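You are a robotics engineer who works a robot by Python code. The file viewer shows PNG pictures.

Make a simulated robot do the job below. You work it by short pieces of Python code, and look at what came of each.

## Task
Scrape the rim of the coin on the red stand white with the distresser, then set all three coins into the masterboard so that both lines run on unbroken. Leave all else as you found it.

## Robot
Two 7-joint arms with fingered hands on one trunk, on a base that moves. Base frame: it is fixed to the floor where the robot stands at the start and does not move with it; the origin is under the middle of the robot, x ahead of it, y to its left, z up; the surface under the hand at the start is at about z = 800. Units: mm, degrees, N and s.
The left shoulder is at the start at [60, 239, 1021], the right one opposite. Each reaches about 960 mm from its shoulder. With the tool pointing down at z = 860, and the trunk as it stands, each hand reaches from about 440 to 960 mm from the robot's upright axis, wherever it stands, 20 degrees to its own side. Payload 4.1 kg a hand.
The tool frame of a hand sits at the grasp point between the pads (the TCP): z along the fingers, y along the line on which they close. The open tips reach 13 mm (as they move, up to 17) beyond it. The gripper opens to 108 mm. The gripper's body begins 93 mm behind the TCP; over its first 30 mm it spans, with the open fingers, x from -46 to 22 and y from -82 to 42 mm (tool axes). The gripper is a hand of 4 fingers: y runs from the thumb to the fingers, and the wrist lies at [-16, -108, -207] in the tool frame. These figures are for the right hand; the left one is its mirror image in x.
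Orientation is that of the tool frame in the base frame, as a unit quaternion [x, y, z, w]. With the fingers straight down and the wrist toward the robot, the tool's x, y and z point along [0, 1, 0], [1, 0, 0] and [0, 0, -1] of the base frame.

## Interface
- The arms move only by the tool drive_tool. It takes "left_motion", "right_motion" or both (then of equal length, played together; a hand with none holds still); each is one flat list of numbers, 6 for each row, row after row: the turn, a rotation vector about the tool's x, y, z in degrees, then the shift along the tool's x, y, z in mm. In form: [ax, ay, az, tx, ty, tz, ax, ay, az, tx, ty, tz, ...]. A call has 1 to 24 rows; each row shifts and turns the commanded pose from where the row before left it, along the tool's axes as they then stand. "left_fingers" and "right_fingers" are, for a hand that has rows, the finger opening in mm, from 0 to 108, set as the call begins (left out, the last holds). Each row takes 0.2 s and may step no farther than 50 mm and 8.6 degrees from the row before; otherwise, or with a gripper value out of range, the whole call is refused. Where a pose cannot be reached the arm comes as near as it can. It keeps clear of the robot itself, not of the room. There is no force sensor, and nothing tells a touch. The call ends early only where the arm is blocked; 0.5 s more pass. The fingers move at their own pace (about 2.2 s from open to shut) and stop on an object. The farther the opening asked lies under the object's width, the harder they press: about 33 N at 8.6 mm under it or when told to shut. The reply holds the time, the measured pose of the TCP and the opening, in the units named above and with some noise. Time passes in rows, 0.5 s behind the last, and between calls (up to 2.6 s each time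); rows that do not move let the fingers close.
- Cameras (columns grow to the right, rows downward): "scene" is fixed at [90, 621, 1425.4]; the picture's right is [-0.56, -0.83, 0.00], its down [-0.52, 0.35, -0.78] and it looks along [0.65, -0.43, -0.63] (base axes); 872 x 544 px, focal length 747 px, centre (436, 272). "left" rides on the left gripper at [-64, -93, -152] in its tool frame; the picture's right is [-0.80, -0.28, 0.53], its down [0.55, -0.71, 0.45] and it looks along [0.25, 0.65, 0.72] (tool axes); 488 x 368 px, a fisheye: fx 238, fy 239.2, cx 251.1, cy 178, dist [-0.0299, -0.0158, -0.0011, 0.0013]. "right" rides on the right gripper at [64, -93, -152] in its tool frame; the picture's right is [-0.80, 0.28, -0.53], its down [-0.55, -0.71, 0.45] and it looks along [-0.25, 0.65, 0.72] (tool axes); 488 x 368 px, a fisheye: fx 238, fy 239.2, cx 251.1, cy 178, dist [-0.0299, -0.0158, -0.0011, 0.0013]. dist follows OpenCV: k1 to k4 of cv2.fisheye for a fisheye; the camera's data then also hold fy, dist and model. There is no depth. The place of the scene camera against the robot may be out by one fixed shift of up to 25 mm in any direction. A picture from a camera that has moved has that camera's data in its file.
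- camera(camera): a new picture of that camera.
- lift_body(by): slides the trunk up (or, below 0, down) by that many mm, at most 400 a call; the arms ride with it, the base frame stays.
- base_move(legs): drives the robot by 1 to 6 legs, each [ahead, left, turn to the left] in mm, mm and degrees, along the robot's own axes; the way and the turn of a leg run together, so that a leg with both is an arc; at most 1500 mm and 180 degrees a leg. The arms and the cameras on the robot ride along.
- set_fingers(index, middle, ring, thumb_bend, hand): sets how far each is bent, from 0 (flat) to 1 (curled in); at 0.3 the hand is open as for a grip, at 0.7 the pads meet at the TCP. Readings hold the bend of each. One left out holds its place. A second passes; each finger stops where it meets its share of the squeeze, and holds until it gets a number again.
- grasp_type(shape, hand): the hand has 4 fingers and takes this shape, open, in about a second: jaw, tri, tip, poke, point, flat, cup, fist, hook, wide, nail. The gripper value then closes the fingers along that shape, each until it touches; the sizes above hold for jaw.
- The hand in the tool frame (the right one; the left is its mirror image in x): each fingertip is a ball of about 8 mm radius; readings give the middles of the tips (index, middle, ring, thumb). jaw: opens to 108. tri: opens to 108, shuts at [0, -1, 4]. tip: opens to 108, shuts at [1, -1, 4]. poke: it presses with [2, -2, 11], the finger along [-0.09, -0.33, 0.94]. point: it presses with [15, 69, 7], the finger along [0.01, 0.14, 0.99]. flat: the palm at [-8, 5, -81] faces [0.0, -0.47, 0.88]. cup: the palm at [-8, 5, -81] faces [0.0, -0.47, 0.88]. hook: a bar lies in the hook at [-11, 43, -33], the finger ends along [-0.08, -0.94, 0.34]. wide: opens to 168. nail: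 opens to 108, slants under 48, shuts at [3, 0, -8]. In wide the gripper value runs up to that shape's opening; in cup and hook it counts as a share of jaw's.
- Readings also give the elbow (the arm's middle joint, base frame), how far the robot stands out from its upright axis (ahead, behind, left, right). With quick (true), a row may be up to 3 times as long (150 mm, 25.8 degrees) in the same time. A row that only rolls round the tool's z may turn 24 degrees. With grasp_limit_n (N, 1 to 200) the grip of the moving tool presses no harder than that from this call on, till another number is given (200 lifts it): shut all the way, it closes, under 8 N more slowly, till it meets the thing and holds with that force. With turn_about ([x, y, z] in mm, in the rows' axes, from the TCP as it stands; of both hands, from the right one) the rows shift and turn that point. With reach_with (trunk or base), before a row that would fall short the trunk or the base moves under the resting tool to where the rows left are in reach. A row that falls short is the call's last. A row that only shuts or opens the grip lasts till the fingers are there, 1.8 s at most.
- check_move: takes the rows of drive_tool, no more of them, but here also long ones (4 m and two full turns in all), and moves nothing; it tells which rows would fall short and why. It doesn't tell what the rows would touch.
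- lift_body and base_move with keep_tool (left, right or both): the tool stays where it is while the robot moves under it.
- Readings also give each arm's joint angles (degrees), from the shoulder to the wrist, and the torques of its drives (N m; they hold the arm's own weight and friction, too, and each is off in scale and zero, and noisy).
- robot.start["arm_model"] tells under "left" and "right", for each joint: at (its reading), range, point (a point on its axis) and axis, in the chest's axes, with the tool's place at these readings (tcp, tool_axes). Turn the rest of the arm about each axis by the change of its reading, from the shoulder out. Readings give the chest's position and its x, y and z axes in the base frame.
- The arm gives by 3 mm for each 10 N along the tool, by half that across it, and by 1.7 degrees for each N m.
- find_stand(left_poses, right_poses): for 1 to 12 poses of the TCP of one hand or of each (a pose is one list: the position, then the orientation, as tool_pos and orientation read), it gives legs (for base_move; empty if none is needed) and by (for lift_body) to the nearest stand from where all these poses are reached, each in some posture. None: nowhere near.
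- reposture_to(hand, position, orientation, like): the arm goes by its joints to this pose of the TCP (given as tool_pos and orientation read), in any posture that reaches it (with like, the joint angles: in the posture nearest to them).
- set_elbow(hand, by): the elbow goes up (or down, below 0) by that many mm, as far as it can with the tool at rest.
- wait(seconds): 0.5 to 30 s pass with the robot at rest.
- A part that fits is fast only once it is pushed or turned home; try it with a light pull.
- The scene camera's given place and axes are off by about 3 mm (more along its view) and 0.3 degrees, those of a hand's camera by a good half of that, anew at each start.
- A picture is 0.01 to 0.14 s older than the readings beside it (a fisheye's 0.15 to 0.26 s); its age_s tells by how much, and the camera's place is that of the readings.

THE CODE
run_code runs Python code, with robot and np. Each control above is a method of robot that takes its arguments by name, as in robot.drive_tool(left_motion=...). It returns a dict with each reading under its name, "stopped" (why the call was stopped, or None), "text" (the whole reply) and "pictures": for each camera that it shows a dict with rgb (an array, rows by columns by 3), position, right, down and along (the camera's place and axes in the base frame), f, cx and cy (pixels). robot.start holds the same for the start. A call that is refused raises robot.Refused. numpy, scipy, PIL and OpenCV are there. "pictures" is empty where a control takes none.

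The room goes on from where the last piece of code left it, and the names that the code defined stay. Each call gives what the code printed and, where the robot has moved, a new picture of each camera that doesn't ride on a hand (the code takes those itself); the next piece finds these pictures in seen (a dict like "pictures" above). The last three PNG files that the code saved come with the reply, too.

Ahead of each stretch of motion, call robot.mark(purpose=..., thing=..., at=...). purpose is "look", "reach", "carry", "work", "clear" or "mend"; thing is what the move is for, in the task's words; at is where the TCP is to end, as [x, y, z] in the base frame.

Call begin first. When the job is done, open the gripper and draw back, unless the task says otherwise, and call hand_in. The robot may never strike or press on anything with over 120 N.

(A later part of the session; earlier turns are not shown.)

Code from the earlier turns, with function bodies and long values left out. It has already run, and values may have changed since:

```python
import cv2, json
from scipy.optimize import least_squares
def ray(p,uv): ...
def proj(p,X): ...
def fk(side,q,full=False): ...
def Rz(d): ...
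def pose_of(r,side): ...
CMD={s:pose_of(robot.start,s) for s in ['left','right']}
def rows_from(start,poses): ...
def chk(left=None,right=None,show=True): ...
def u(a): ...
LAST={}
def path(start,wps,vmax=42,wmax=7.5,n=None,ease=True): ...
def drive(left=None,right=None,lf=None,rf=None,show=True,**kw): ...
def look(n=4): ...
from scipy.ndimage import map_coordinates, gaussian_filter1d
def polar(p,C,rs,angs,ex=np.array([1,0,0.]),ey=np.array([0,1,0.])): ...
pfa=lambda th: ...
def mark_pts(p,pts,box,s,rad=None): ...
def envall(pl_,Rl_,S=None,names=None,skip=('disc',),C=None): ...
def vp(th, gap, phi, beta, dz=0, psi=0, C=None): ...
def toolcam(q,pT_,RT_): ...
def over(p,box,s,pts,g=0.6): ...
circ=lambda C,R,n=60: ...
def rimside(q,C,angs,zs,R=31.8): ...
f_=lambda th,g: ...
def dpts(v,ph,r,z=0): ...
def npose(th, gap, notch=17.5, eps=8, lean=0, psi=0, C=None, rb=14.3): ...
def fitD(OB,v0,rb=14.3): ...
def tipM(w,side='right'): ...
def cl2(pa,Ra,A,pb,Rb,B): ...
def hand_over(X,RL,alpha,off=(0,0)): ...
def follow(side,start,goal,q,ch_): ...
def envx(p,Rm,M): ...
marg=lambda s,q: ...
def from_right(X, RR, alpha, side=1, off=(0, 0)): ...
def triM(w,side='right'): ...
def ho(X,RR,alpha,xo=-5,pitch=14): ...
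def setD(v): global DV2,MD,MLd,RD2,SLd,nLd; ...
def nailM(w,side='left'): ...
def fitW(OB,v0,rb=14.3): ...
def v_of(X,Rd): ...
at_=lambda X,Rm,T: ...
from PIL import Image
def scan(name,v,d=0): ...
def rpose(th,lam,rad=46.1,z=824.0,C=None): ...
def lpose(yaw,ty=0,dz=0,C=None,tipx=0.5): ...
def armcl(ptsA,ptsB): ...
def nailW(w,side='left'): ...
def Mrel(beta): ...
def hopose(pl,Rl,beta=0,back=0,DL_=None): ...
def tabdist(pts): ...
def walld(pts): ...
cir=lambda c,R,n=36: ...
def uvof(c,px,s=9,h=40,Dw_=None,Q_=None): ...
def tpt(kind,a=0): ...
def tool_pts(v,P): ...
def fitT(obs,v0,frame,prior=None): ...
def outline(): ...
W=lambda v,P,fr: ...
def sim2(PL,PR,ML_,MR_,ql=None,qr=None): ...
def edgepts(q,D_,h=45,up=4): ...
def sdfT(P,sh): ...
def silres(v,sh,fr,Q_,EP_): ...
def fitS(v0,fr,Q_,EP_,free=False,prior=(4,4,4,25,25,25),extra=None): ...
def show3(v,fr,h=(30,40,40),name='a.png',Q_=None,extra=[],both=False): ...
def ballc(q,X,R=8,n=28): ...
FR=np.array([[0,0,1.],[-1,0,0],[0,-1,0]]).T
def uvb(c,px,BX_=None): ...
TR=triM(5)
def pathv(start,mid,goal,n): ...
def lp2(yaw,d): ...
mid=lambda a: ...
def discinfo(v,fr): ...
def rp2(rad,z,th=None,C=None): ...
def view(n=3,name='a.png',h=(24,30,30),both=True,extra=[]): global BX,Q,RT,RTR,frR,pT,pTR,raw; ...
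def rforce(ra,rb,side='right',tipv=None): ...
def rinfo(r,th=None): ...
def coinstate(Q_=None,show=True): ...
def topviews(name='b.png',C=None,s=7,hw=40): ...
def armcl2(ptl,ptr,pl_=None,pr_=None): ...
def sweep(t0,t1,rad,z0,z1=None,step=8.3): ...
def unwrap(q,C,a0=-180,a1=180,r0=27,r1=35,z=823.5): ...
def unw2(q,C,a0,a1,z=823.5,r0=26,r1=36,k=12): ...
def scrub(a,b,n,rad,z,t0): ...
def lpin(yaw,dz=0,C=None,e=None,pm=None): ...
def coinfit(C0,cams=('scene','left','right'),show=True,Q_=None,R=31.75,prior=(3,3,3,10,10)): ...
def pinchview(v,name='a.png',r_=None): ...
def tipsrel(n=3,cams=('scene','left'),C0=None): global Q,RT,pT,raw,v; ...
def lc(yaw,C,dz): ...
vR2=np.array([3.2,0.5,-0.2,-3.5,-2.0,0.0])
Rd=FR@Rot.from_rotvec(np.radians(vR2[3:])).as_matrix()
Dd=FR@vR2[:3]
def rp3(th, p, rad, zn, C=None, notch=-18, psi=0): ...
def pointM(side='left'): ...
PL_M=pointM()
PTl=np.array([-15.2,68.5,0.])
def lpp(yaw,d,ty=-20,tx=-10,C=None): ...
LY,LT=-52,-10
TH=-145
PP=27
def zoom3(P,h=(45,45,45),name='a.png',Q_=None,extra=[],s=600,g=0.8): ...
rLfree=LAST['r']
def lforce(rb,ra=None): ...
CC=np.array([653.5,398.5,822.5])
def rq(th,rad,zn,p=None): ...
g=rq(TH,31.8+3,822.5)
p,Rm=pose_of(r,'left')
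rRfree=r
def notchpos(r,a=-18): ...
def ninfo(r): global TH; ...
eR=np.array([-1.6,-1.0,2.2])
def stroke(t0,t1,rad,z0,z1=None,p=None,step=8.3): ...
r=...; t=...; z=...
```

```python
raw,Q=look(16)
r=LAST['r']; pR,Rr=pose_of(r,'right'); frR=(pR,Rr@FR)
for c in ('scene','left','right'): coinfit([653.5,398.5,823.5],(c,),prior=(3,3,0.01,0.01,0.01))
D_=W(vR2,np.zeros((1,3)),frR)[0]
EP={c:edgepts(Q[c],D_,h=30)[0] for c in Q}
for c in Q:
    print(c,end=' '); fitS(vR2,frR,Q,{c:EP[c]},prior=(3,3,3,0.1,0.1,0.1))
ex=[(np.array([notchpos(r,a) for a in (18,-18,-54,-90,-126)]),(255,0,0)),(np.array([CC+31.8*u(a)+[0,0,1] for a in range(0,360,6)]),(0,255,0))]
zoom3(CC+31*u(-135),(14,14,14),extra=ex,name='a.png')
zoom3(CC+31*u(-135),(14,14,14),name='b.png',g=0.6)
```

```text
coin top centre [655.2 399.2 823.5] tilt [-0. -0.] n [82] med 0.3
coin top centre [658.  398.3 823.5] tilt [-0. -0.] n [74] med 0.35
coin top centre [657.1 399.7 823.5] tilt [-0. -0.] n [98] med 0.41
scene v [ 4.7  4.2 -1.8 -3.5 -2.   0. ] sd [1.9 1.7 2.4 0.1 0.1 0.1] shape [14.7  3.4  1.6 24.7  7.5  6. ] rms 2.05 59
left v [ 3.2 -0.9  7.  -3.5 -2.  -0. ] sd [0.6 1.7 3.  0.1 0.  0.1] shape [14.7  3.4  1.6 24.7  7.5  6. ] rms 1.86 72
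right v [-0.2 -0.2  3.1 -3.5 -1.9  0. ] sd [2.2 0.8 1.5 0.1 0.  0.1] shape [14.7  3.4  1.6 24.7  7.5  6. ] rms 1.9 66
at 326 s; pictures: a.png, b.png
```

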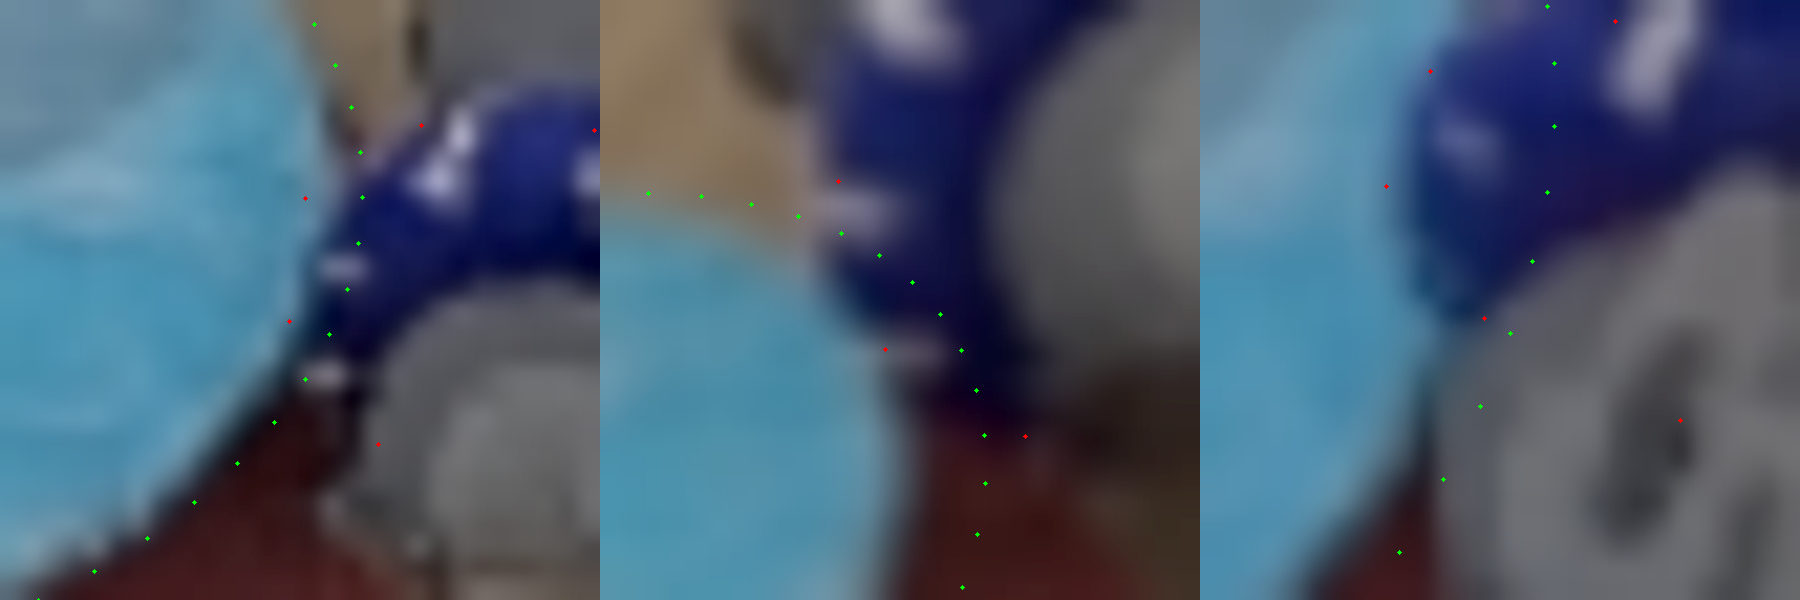

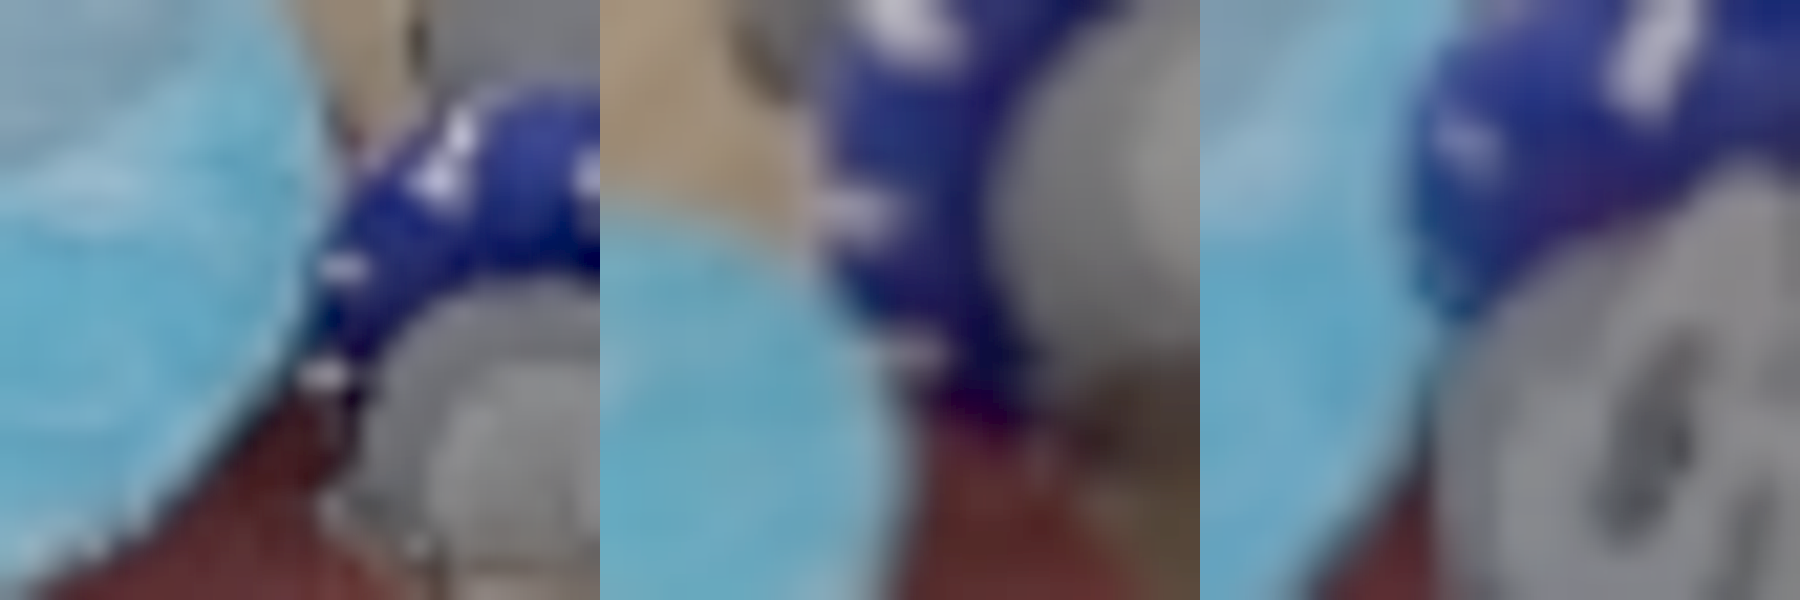

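```python
CC=np.array([655.3,399.2,822.5]); 
r=drive(None,[rq(-135,30,822.3),rq(-135,28.5,822.5)],show=False); ninfo(r)
z=822.5; t=-135
for k in range(2):
    t2=-159 if t==-135 else -135
    r=drive(None,stroke(t,t2,28.5,z,z+0.5),show=False); t=t2; z+=0.5; ninfo(r)
    p,Rm=pose_of(r,'left'); print('   ball',p+Rm@np.array(r['left_fingertips'][0]),'F',lforce(r))
raw,Q=look(12)
for c in ('scene','left','right'): coinfit([655.5,399,823.5],(c,),prior=(3,3,0.01,0.01,0.01))
zoom3(CC+28*u(TH),(25,25,25))
```

```text
notch r 31.5 th -136.5 z 823.3 err [ 4.9 -1.1  2.9] F [ 4.5 -0.4  1.2] tips [[9.3, 9.5, 4.0], [-8.4, 8.2, 4.0], [0.9, -9.9, 2.8]] w 4.6
notch r 29.7 th -158.6 z 824.5 err [3.  0.5 3.7] F [ 1.9 -1.2  2.5] tips [[9.3, 9.5, 4.0], [-8.4, 8.2, 4.0], [0.9, -9.9, 2.8]] w 4.5
   ball [654.4 401.1 829.6] F [ -1.9  -1.6 -11.6]
notch r 27.7 th -135.9 z 822.9 err [ 1.  -0.8  1.6] F [1.8 0.2 1.5] tips [[9.3, 9.5, 4.0], [-8.4, 8.2, 4.0], [0.8, -11.7, 2.9]] w 5.2
   ball [655.5 400.8 830.5] F [ -3.   -1.6 -11.5]
coin top centre [656.2 400.9 823.5] tilt [-0. -0.] n [83] med 0.46
coin top centre [657.6 401.2 823.5] tilt [-0. -0.] n [69] med 0.47
coin top centre [658.9 400.3 823.5] tilt [-0. -0.] n [88] med 0.42
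at 329 s; pictures: scene, a.png
```

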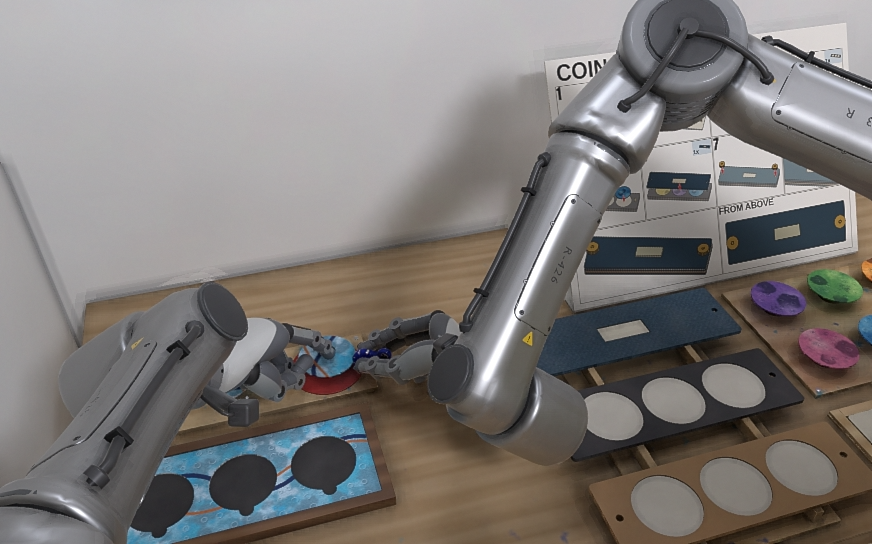

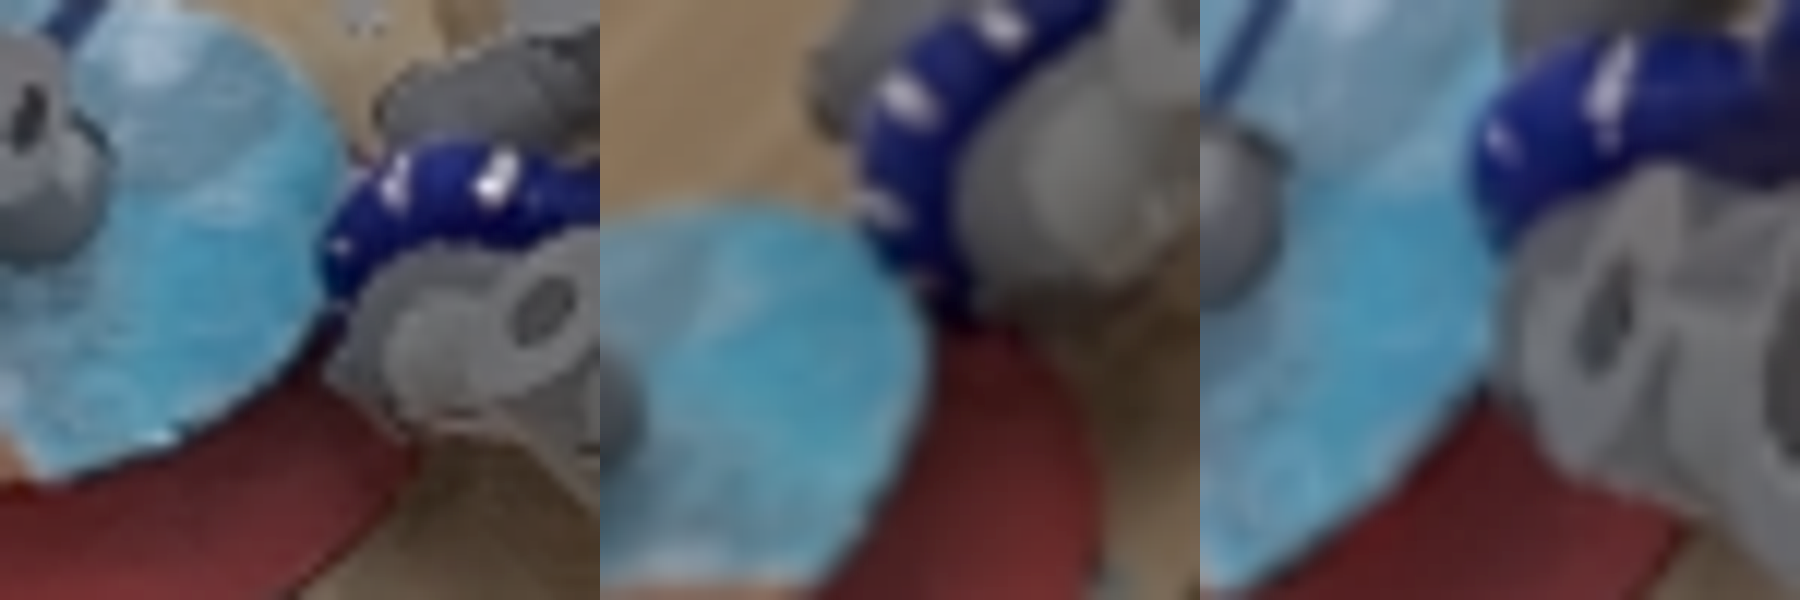

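```python
def unw(Q_,name='a.png',C0=None,cams=('scene','left','right'),a0=-270,a1=90):
    ims=[]
    for c in cams:
        v=coinfit(np.r_[(CC if C0 is None else C0)[:2],823.5],(c,),show=False,Q_=Q_,prior=(3,3,0.01,0.01,0.01))
        angs=np.arange(a0,a1,(a1-a0)/1800); rs=np.arange(24,38,0.07); im=polar(Q_[c],v[:3],rs,angs,np.array([1.,0,0]),np.array([0,1.,0]))
        im=np.clip(im,0,255).astype(np.uint8).transpose(1,0,2).copy()
        for a in range(int(np.ceil(a0/15)*15),a1,15): cv2.putText(im,str(a),(int((a-a0)/(a1-a0)*1800),14),0,0.45,(255,255,0),1)
        ims.append(im)
    Image.fromarray(np.vstack(ims)).save(name)
raw,Q=look(24)
CC=np.array([657.0,400.8,822.5])
unw(Q)
uv=proj(Q['scene'],CC)[0].astype(int)
Image.fromarray(Q['scene']['rgb']).crop((uv[0]-40,uv[1]-30,uv[0]+50,uv[1]+40)).resize((1350,1050),Image.NEAREST).save('b.png')
```

```text
at 329 s; pictures: a.png, b.png
```

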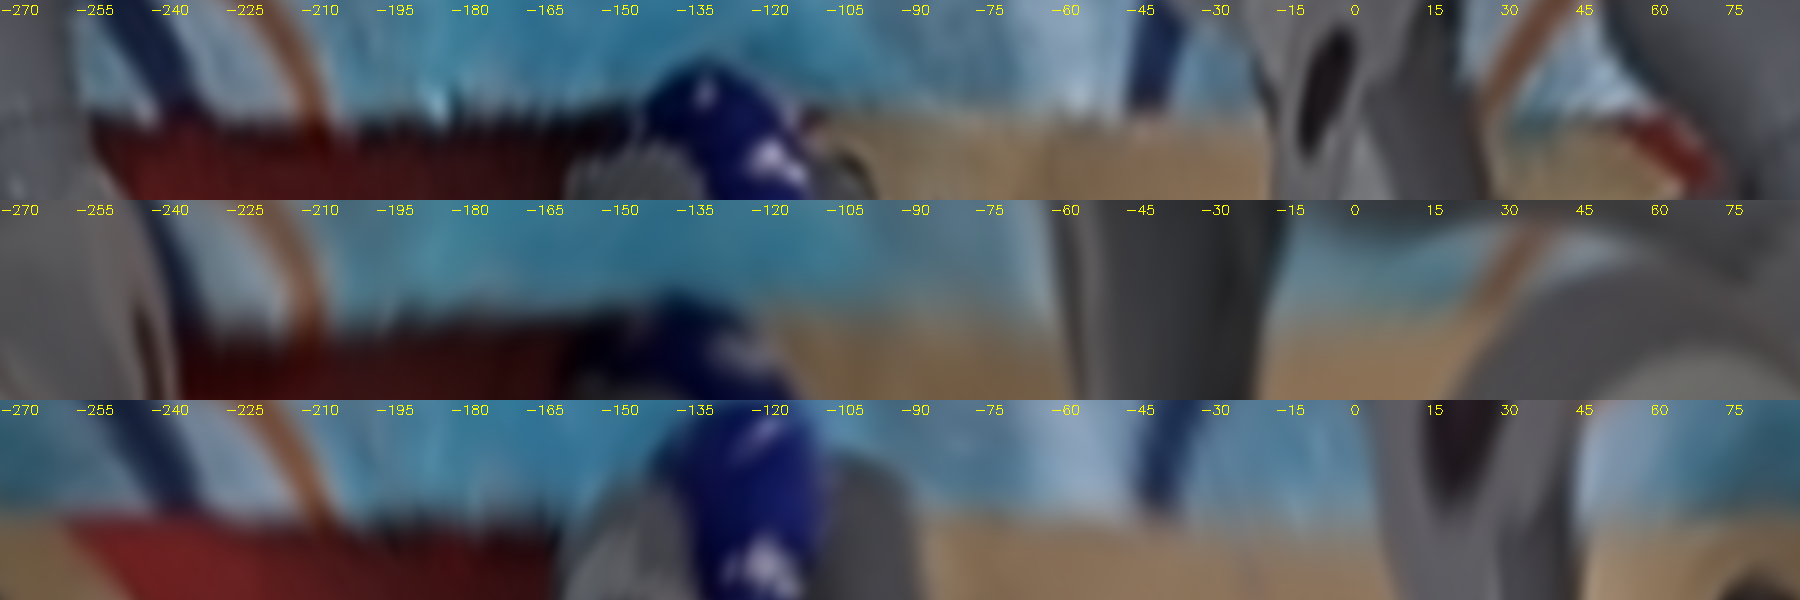

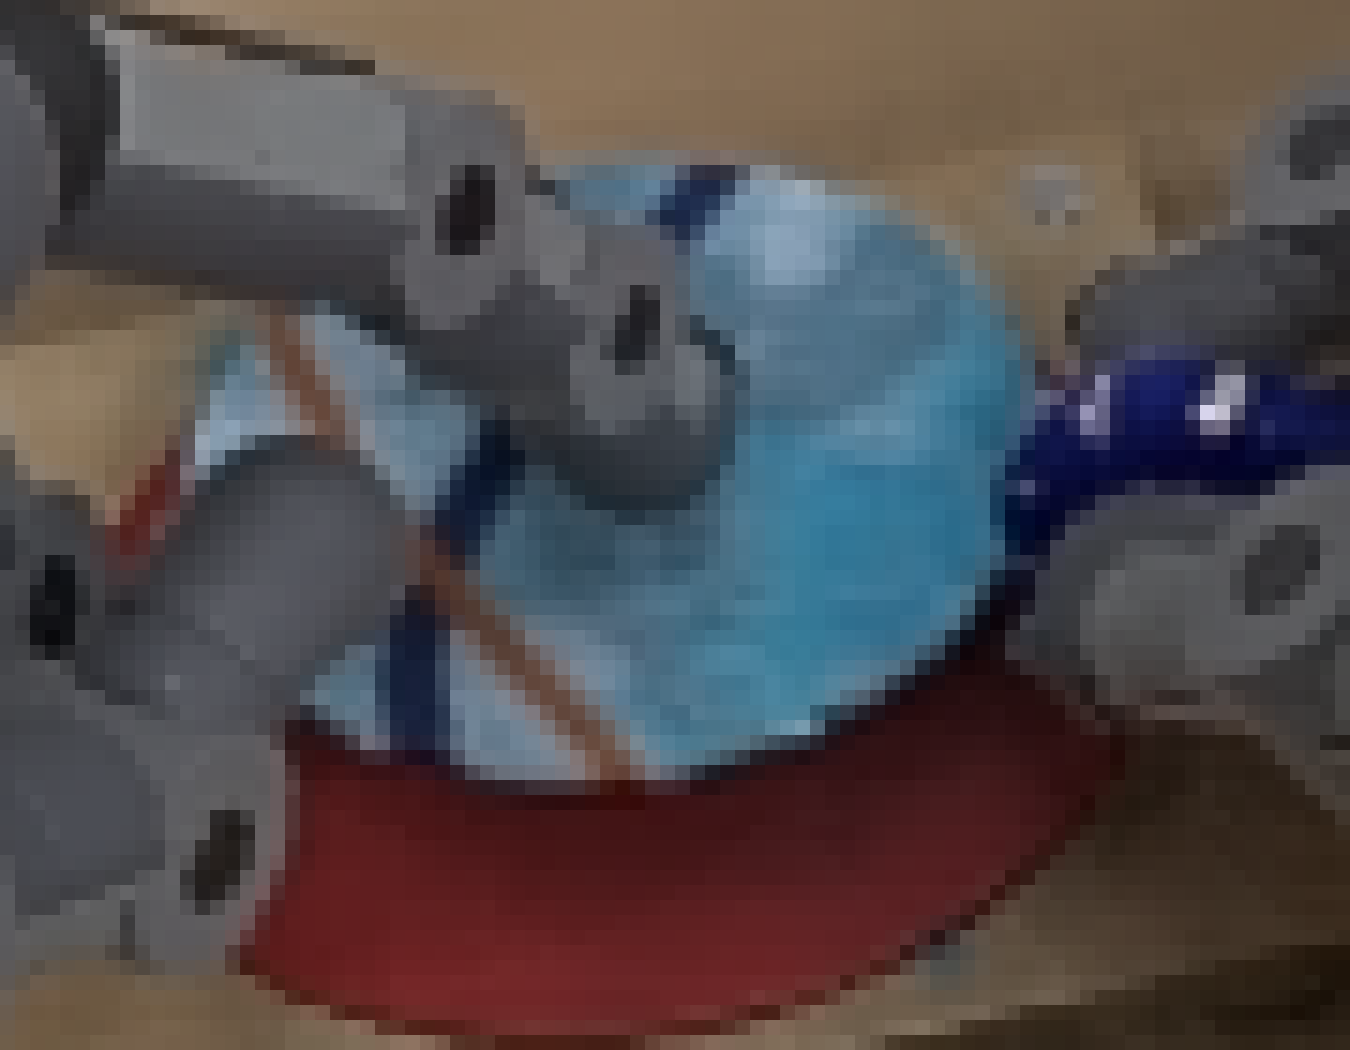

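```python
CC=np.array([656.3,400.8,822.5]); Cpin=np.array([653.5,398.5,822.5])
r=drive([lpp(LY,d,LT,C=Cpin) for d in (14,17,20)],[rq(-135,30,823.5),rq(-135,29,824.5),rq(-135,28.3,824.6)],show=False); ninfo(r)
def linfo(r):
    p,Rm=pose_of(r,'left'); print('   ball',p+Rm@np.array(r['left_fingertips'][0]),'F',lforce(r),'bend',r['left_bend'][0],'tcp',p)
linfo(r)
z=824.6; t=-135
for k in range(6):
    t2=-159 if t==-135 else -135
    r=drive(None,stroke(t,t2,28.3,z,z-0.7),show=False); t=t2; z-=0.7; ninfo(r); linfo(r)
raw,Q=look(12)
for c in ('scene','left','right'): coinfit([655.5,399,823.5],(c,),prior=(3,3,0.01,0.01,0.01))
zoom3(CC+28*u(TH),(25,25,25))
```

```text
notch r 30.0 th -134.8 z 824.3 err [ 3.5 -0.3  1.9] F [3.9 0.3 3.4] tips [[9.3, 9.5, 4.0], [-8.4, 8.2, 4.0], [0.8, -11.7, 2.9]] w 5.2
   ball [655.6 399.6 827.8] F [ -1.9  -4.5 -19. ] bend 0.26 tcp [623.6 460.8 808.6]
notch r 29.9 th -156.8 z 823.9 err [3.5 1.4 2.2] F [ 3.  -1.7  0.5] tips [[9.3, 9.5, 4.0], [-9.0, 8.4, 3.2], [0.8, -10.0, 2.8]] w 6.1
   ball [655.9 400.3 827.4] F [ -1.4  -3.3 -20.3] bend 0.27 tcp [624.2 460.1 808.6]
notch r 29.9 th -138.6 z 822.7 err [ 3.5 -2.1  1.7] F [-0.8 -0.7  1. ] tips [[9.3, 9.5, 4.0], [-8.4, 9.3, 4.4], [1.1, -10.4, 2.2]] w 6.4
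   ball [653.5 399.2 826.9] F [ -1.8  -1.5 -21.3] bend 0.27 tcp [622.7 459.  809.2]
notch r 29.6 th -159.6 z 824.1 err [ 3.1 -0.   3.8] F [-0.4  0.6 -0.2] tips [[9.3, 9.5, 4.0], [-8.4, 9.3, 4.4], [0.7, -10.2, 2.7]] w 5.7
   ball [654.8 400.4 828.6] F [ -1.4  -1.6 -20.9] bend 0.28 tcp [624.  459.7 809.7]
notch r 29.3 th -131.7 z 824.0 err [2.9 1.1 4.4] F [ 1.6 -0.  -0.4] tips [[9.3, 9.5, 4.0], [-10.3, 9.0, 3.8], [1.0, -10.0, 2.3]] w 5.9
   ball [655.5 400.3 827.7] F [ -2.4  -0.7 -20.8] bend 0.28 tcp [624.2 459.7 810.2]
notch r 29.3 th -162.6 z 823.3 err [ 2.8 -1.3  4.3] F [ 3.3 -1.  -1.9] tips [[9.3, 9.5, 4.0], [-10.3, 9.0, 3.8], [1.0, -10.0, 2.3]] w 5.9
   ball [655.1 399.7 827.5] F [ -2.9  -1.5 -21.1] bend 0.27 tcp [623.8 459.1 810. ]
notch r 29.9 th -137.6 z 821.8 err [ 3.5 -1.6  3.5] F [ 4.2  1.8 -3. ] tips [[9.3, 9.5, 4.0], [-10.3, 9.0, 3.8], [1.0, -9.6, 2.8]] w 4.8
   ball [655.2 400.1 829. ] F [ -2.7   0.3 -20.9] bend 0.28 tcp [624.3 459.4 810.1]
coin top centre [656.7 400.6 823.5] tilt [-0. -0.] n [82] med 0.43
coin top centre [657.2 401.7 823.5] tilt [-0. -0.] n [66] med 0.52
coin top centre [660.  401.6 823.5] tilt [-0. -0.] n [88] med 0.45
at 337 s; pictures: scene, a.png
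```

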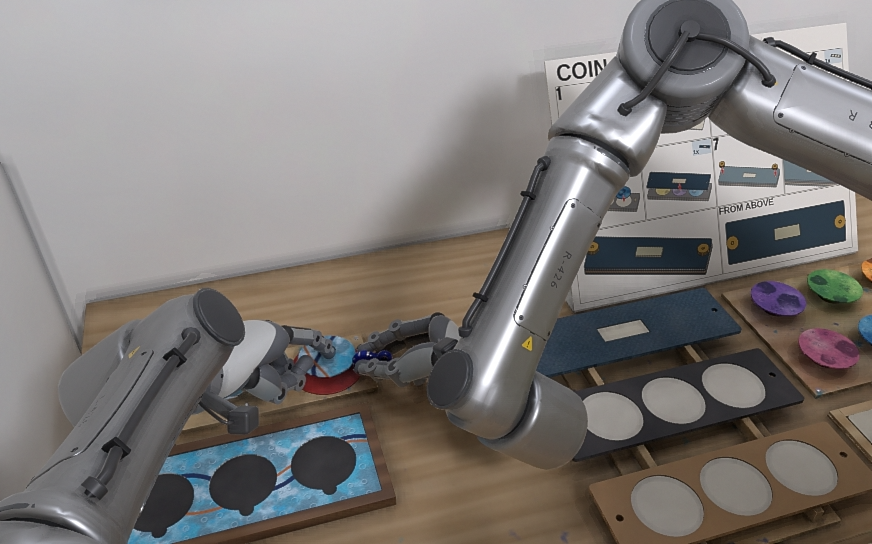

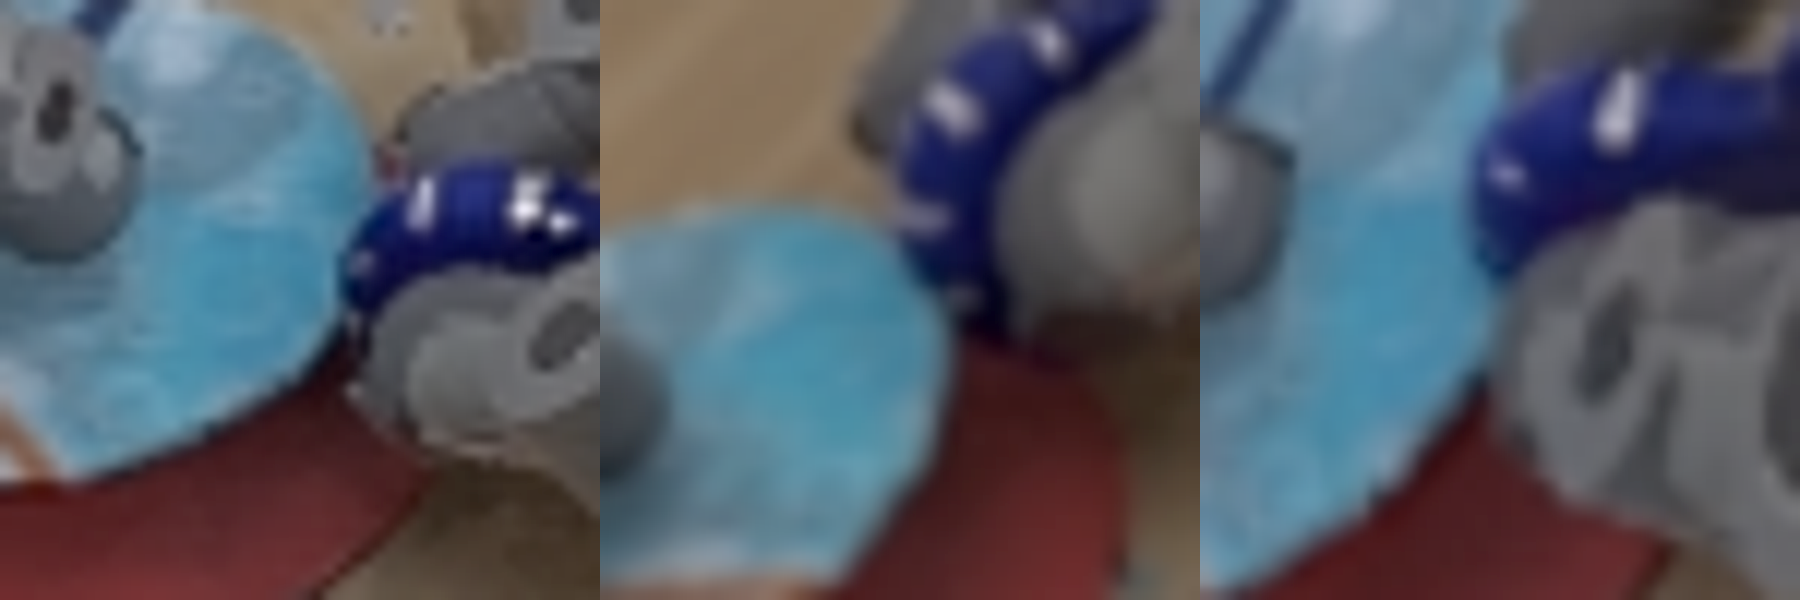

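```python
def stroke2(t0,t1,rad,z0,z1=None,step=8.3):
    n=int(np.ceil(abs(t1-t0)/step)); z1=z0 if z1 is None else z1; out=[]
    for i in range(1,n+1):
        t=t0+(t1-t0)*i/n; out.append(rq(t,rad,z0+(z1-z0)*i/n,np.interp(t,[-135,-110],[27,31])))
    return out
P=[rq(-135,27.2,822.8)]+stroke2(-135,-160,26.5,823.5)+stroke2(-160,-104,26.5,823.5)
chk(None,P)
ql,qr=sim2([CMD['left']],P[-4:],PL_M,TR)
```

```text
every row is in reach
right fingertips at the last pose, as now bent (base frame): [[656.0, 364.0, 834.0], [653.0, 355.0, 818.0], [620.0, 289.0, 842.0], [637.0, 365.0, 829.0]]
0 e 0 0 m 33 26 hh 21.6 index thumb env -6.0 coinR -0.3 coinR card 233 tab 161 wall 109 arms 345
1 e 0 0 m 33 21 hh 22.1 index thumb env -6.0 coinR -0.2 coinR card 222 tab 161 wall 109 arms 364
2 e 0 0 m 33 15 hh 22.6 index thumb env -6.0 coinR -0.2 coinR card 203 tab 161 wall 109 arms 381
3 e 0 0 m 33 8 hh 22.8 index thumb env -6.0 coinR -0.0 coinR card 175 tab 161 wall 109 arms 399
at 337 s; pictures: scene
```

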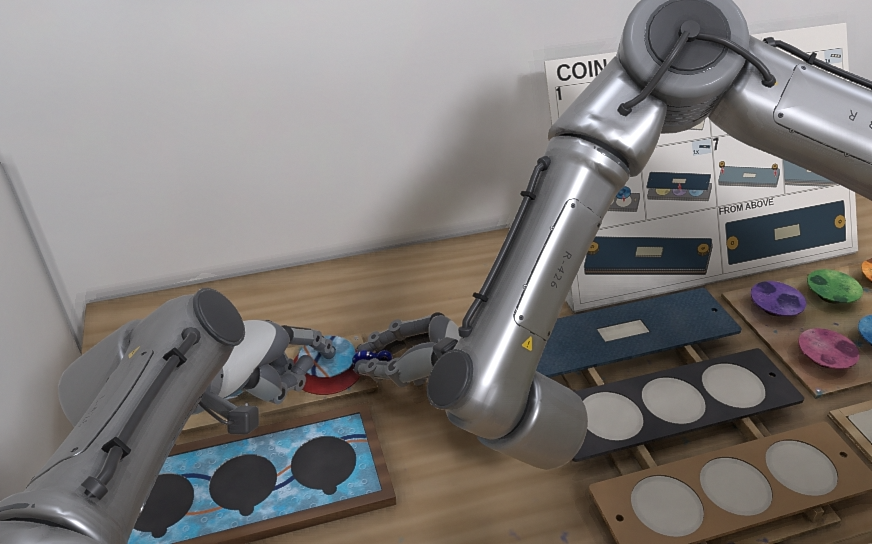

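```python
r=drive(None,P,show=False); ninfo(r); linfo(r)
raw,Q=look(16)
for c in ('scene','left','right'): coinfit([655.5,399,823.5],(c,),prior=(3,3,0.01,0.01,0.01))
zoom3(CC+15*u(-140),(35,35,35),name='a.png')
unw(Q,'b.png',a0=-225,a1=-45)
```

```text
notch r 29.6 th -109.6 z 823.8 err [ 4.7 -3.7  2.5] F [ 7.6  1.8 -0.1] tips [[10.6, 8.7, 2.6], [-9.7, 8.2, 3.6], [0.8, -10.3, 1.7]] w 6.7
   ball [654.2 401.1 827.8] F [ -2.4  -1.4 -21.9] bend 0.28 tcp [624.7 459.7 810.5]
coin top centre [656.9 400.9 823.5] tilt [-0. -0.] n [84] med 0.31
coin top centre [657.6 402.4 823.5] tilt [-0. -0.] n [67] med 0.27
coin top centre [657.7 402.4 823.5] tilt [ 0. -0.] n [87] med 0.63
at 340 s; pictures: scene, a.png, b.png
```

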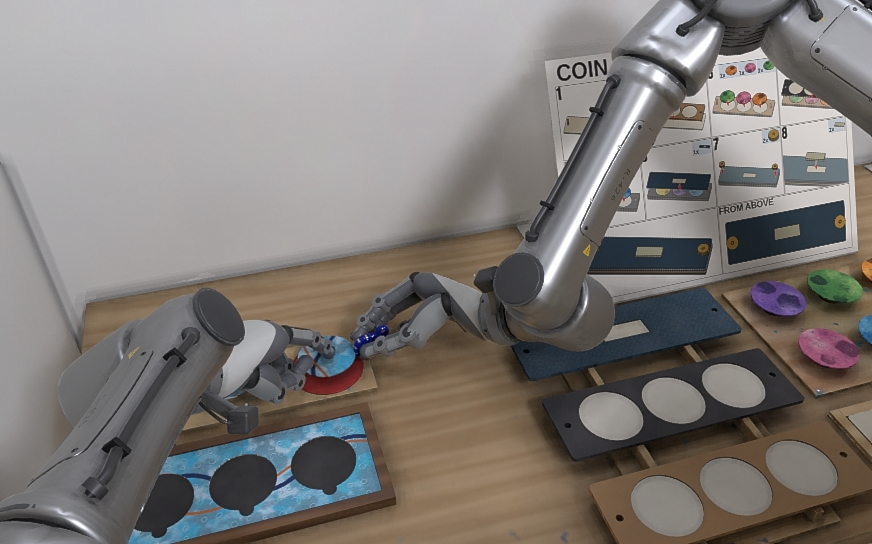

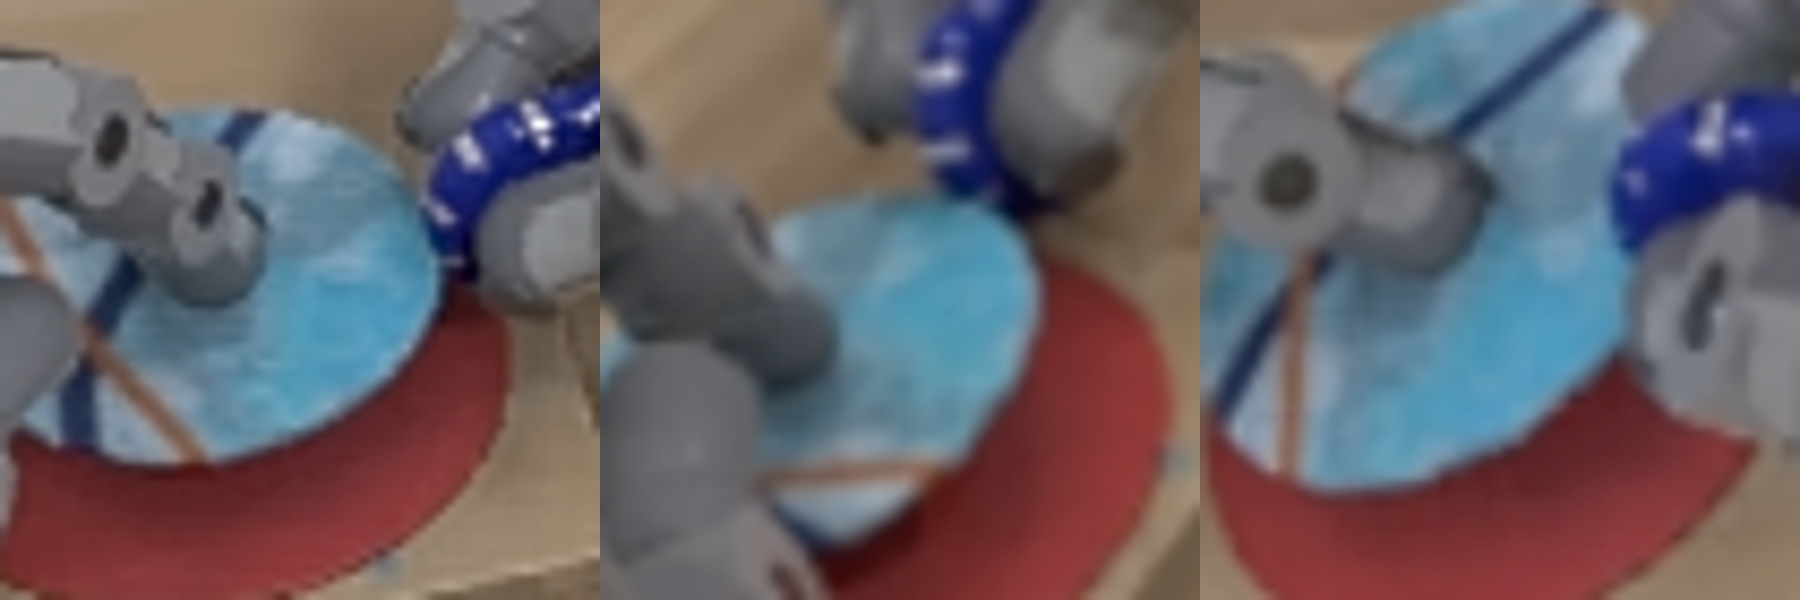

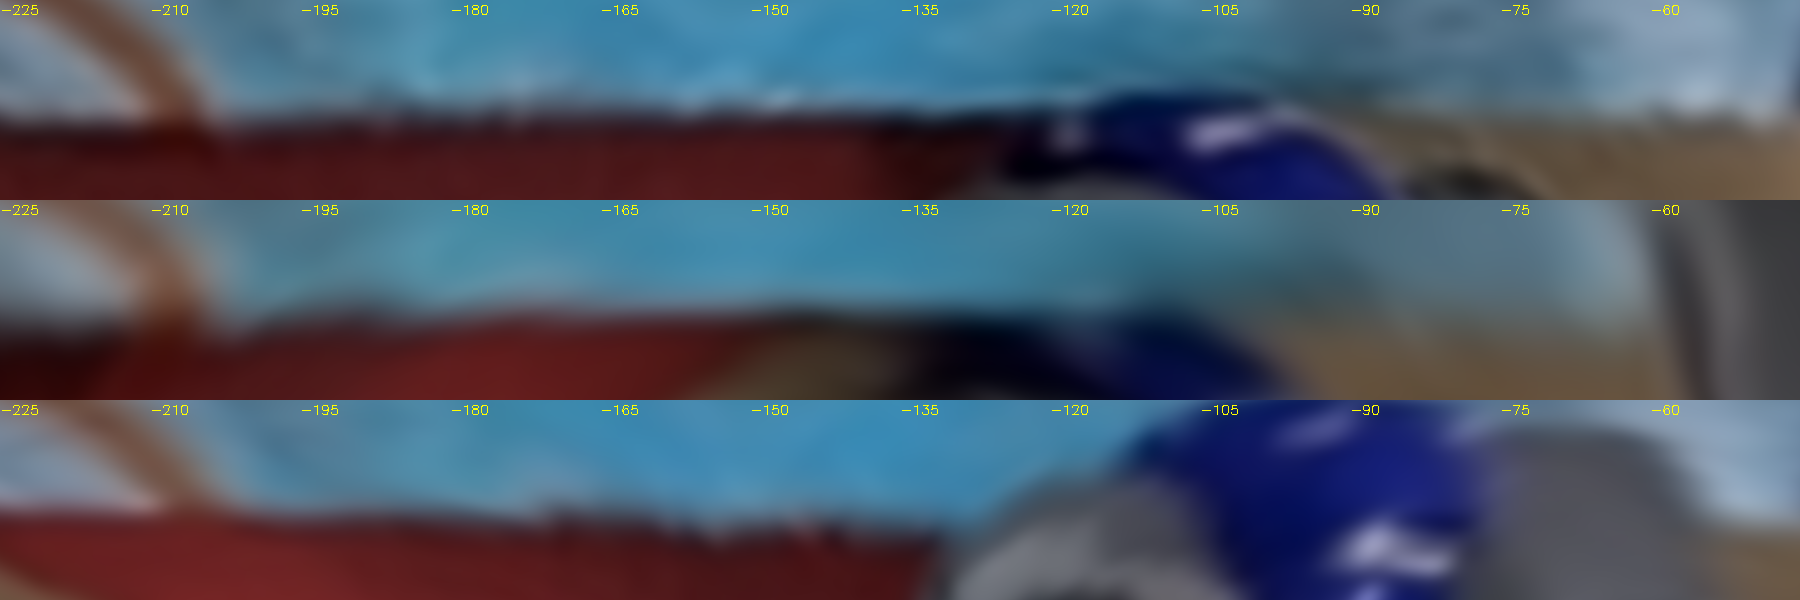

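```python
r=LAST['r']; raw,Q=look(20); pR,Rr=pose_of(r,'right'); frR=(pR,Rr@FR); D_=W(vR2,np.zeros((1,3)),frR)[0]
bl=lambda a,y=0,rr=13.9: np.array([rr*np.cos(np.radians(a)),rr*np.sin(np.radians(a)),y])
ex=[(W(vR2,np.array([bl(a,y) for a in (18,-18,-54,-90,-126) for y in (-2.5,0,2.5)]),frR),(255,0,0)),(np.array([CC+31.8*u(a)+[0,0,1] for a in range(0,360,6)]),(0,255,0))]
Pz=D_+8*u(70)+[0,0,3]
zoom3(Pz,(20,20,20),extra=ex,name='a.png',g=0.6)
zoom3(Pz,(20,20,20),name='b.png',g=0.6)
print({c:proj(Q[c],Pz)[0].astype(int)-20 for c in Q})
```

```text
{'scene': array([338, 324]), 'left': array([248, 113]), 'right': array([215, 203])}
at 340 s; pictures: a.png, b.png
```

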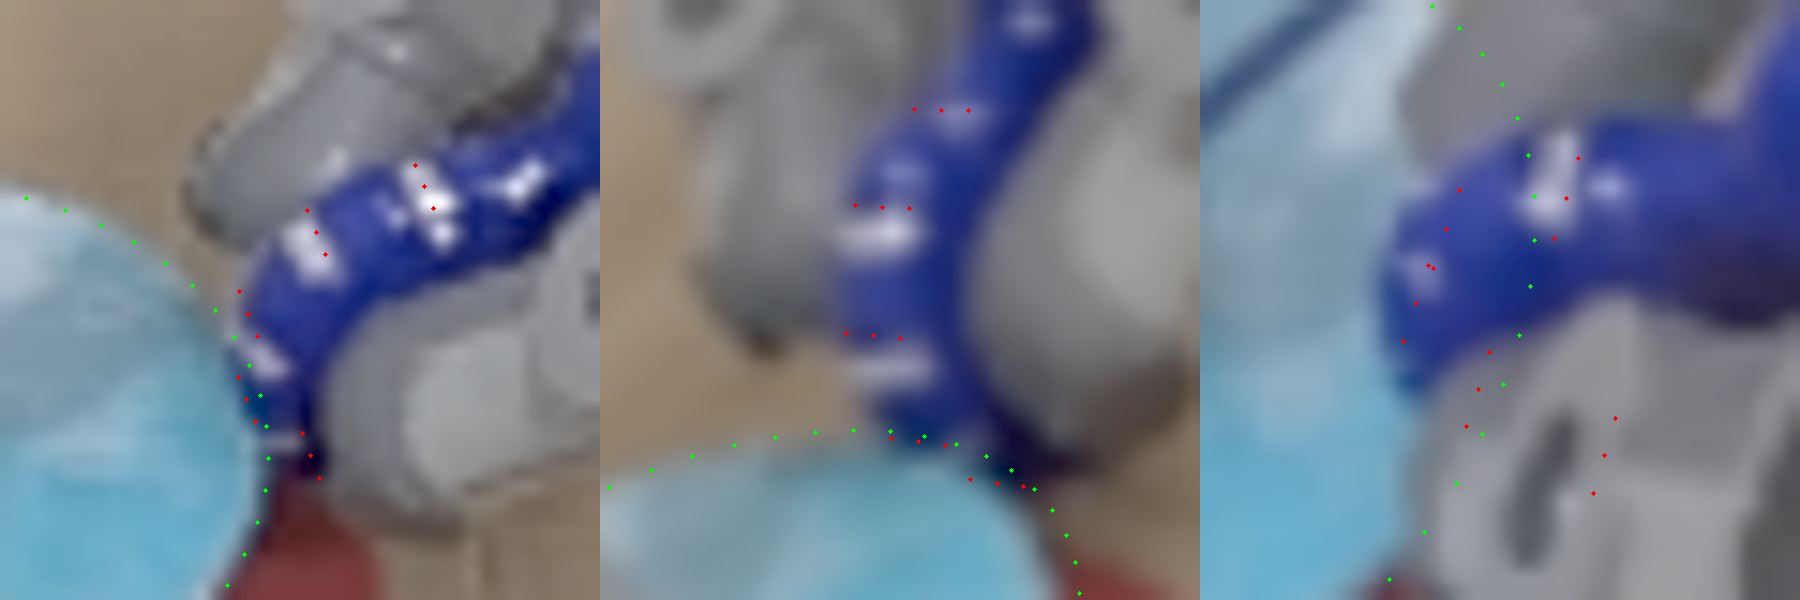

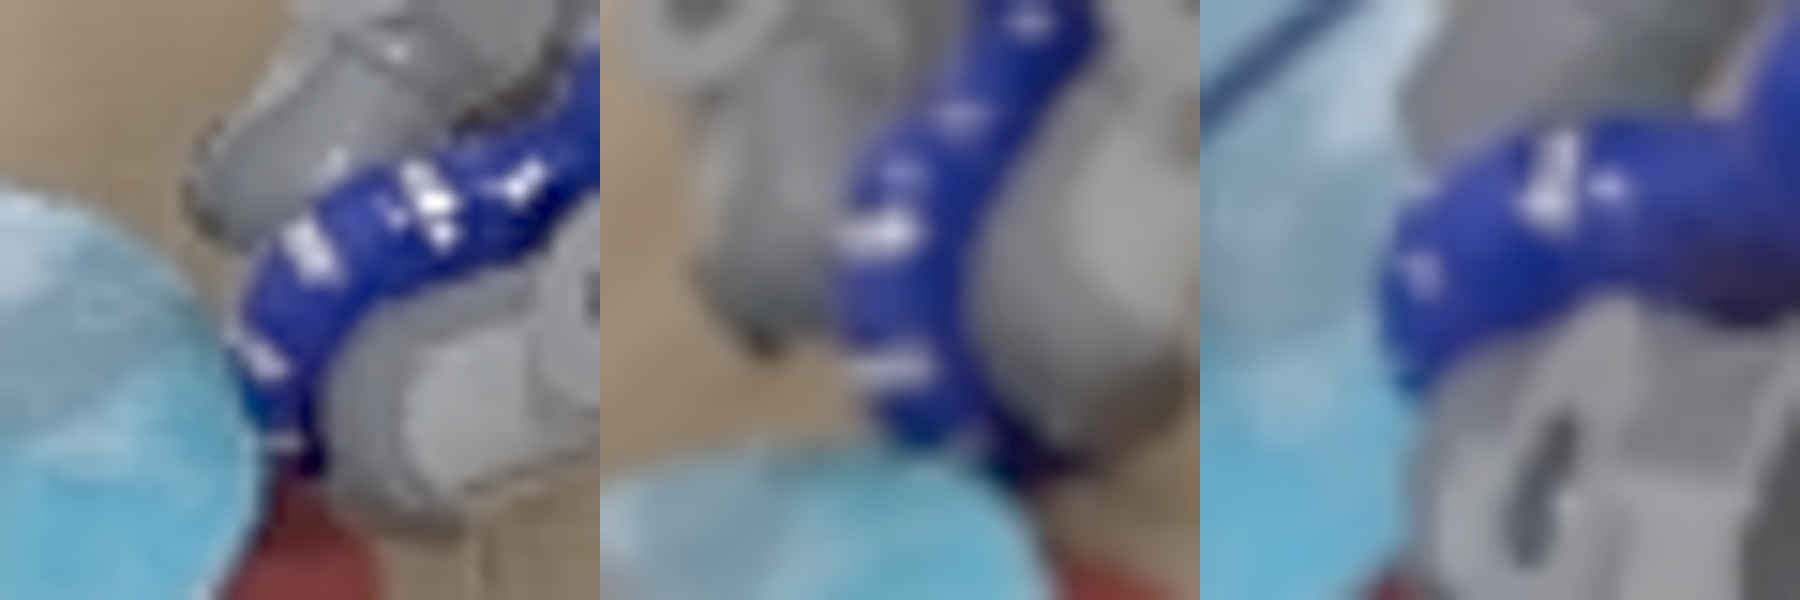

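```python
org={c:proj(Q[c],Pz)[0].astype(int)-20 for c in Q}
def coinedge(q,C0,R=31.75,w=2.5):
    angs=np.arange(0,360,3.); rs=np.arange(R-w,R+w,0.1); im=polar(q,C0,rs,angs)
    g=-gaussian_filter1d(im[...,2],3,axis=1,order=1,mode='nearest'); k=g.argmax(1); st=g.max(1)
    ins=polar(q,C0,np.array([R-w-0.5]),angs)[:,0]; outs=polar(q,C0,np.array([R+w+1.5]),angs)[:,0]
    ok=(k>1)&(k<len(rs)-2)&(st>0.5)&(ins[:,2]-ins[:,0]>12)&(outs[:,0]-outs[:,2]>15)
    X=C0+rs[k][:,None]*np.stack([np.cos(np.radians(angs)),np.sin(np.radians(angs)),0*angs],1)
    return proj(q,X[ok])
CE={c:coinedge(Q[c],coinfit([657,401,823.5],(c,),show=False,prior=(3,3,0.01,0.01,0.01))[:3]) for c in Q}
obs={'scene':[(bl(-126),(427,200)),(bl(-90),(311,252)),(bl(-54),(258,355)),(bl(-18,2.6,13.2),(280,442))],'left':[(bl(-126),(360,114)),(bl(-90),(282,231)),(bl(-54),(291,369))],'right':[(bl(-90,0.5),(356,180)),(bl(-54,2.0,13.4),(220,272))]}
def res(x):
    v=x[:6]; C=x[6:9]; o=[]
    for i,c in enumerate(('scene','left','right')):
        sh=x[9+2*i:11+2*i]
        for P_,uv in obs[c]: o.append((proj(Q[c],W(v,P_[None],frR))[0]+sh-((np.array(uv)+0.5)/15-0.5+org[c]))/0.4)
        d=ray(Q[c],CE[c]-sh); t=(C[2]-Q[c]['position'][2])/d[:,2]; X=Q[c]['position']+t[:,None]*d
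        o.append((np.linalg.norm(X-C,axis=1)-x[15+i])/0.8); o.append(sh/1.5)
    o+=[(v-vR2)/[2,2,2,4,4,4],(x[15:18]-31.75)/0.4,(C-[657,401,823.5])/3]
    return np.concatenate(o)
s=least_squares(res,np.r_[vR2,657,401,823.5,np.zeros(6),[31.75]*3],loss='soft_l1'); x=s.x; print(x.round(2))
cov=np.linalg.inv(s.jac.T@s.jac)
def rel(x):
    n=W(x[:6],bl(-18,0,15)[None],frR)[0]-x[6:9]; Dc=W(x[:6],np.zeros((1,3)),frR)[0]-x[6:9]; return np.array([np.hypot(*n[:2]),n[2],np.hypot(*Dc[:2]),Dc[2]])
J=np.stack([(rel(x+1e-3*np.eye(len(x))[i])-rel(x))/1e-3 for i in range(len(x))],1)
print('notch mouth r, z rel. coin top; disc r,z',rel(x).round(2),np.sqrt(np.diag(J@cov@J.T)).round(2),[len(CE[c]) for c in CE])
```

```text
[  3.8   2.5   1.3   2.3  -3.4   0.9 656.4 401.5 823.4   0.1  -0.6  -1.3   0.3  -0.2  -1.5  32.   31.8  32.2]
notch mouth r, z rel. coin top; disc r,z [31.  -1.8 45.5  1.8] [0.5 0.6 0.4 0.8] [64, 52, 75]
at 340 s; pictures: none, as the robot has not moved
```

```python
def rq2(th,rad,zn,p,psi):
    P_,R_=rp3(th,p,rad,zn,psi=psi); return P_-eR,R_
CC=np.array([656.5,401.2,822.5])
P=stroke2(-104,-138,27.5,823.3)
# brisk strokes: the hand turns only a little, the notch follows the arc
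for k in range(3):
    P+=[rq2(-158,28.3,823.3,28,12),rq2(-122,28.3,823.3,28,-8)]
P+=[rq2(-158,28.3,823.3,28,12),rq2(-135,27.5,823.3,28,-3)]
P+=stroke2(-130,-104,27.5,823.3)
rows=np.array(rows_from(CMD['right'],P)).reshape(-1,6); print(np.linalg.norm(rows[:,:3],axis=1).round(1),np.linalg.norm(rows[:,3:],axis=1).round(1))
ql,qr=sim2([CMD['left']],P[4:8],PL_M,TR)
```

```text
[ 6.8  6.9  6.9  6.9  6.8  8.1 16.  16.  16.  16.  16.  16.   8.  14.5  6.6  6.6  6.5] [ 5.2  5.3  5.3  5.3  5.3 12.2 22.3 22.3 22.3 22.3 22.3 22.3 13.6  9.9  5.1  5.1  5.1]
0 e 0 0 m 33 23 hh 21.6 index thumb env -6.0 coinR 0.3 plank card 241 tab 161 wall 109 arms 317
1 e 0 0 m 33 18 hh 20.2 index index env -6.0 coinR 0.6 plank card 249 tab 161 wall 109 arms 285
2 e 0 0 m 33 27 hh 22.2 index thumb env -6.0 coinR 0.4 coinR card 232 tab 161 wall 109 arms 342
3 e 0 0 m 33 18 hh 20.2 index index env -6.0 coinR 0.6 plank card 250 tab 161 wall 109 arms 285
at 340 s; pictures: none, as the robot has not moved
```

```python
A_=rq2(-158,28.6,823.3,28,16); B_=rq2(-122,28.6,823.3,28,-12)
P=stroke2(-104,-136,27.8,823.3)+[A_,A_,B_,B_,A_,A_,B_,B_,A_,A_,B_,rq2(-119,28,823.3,29,-7)]+stroke2(-126,-104,27.8,823.3)[0:]
rows=np.array(rows_from(CMD['right'],P)).reshape(-1,6); print(np.linalg.norm(rows[:,:3],axis=1).round(1),np.linalg.norm(rows[:,3:],axis=1).round(1))
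if np.linalg.norm(rows[:,:3],axis=1).max()<8.6:
    r=drive(None,P,show=False); ninfo(r); linfo(r)
    raw,Q=look(16)
    for c in ('scene','left','right'): coinfit([655.5,399,823.5],(c,),prior=(3,3,0.01,0.01,0.01))
    zoom3(CC+15*u(-140),(35,35,35),name='a.png')
    unw(Q,'b.png',a0=-225,a1=-45)
```

```text
[8.  8.1 8.1 8.1 6.1 0.  8.  0.  8.  0.  8.  0.  8.  0.  8.  8.1 7.4 7.4 7.3] [ 6.2  6.3  6.3  6.3 12.6  0.  20.1  0.  20.1  0.  20.1  0.  20.1  0.  20.1  3.9  2.4  5.8  5.7]
notch r 28.6 th -104.7 z 823.2 err [ 2.2 -1.6  2.1] F [ 3.  -1.1  1.9] tips [[9.2, 8.6, 3.7], [-8.5, 8.0, 4.9], [0.8, -10.3, 1.7]] w 5.2
   ball [654.4 399.8 827. ] F [ -2.7  -1.9 -22.2] bend 0.28 tcp [625.  458.5 809.7]
coin top centre [656.9 401.1 823.5] tilt [-0. -0.] n [83] med 0.33
coin top centre [658.1 402.3 823.5] tilt [-0. -0.] n [64] med 0.39
coin top centre [657.4 400.7 823.5] tilt [ 0. -0.] n [83] med 0.51
at 344 s; pictures: scene, a.png, b.png
```

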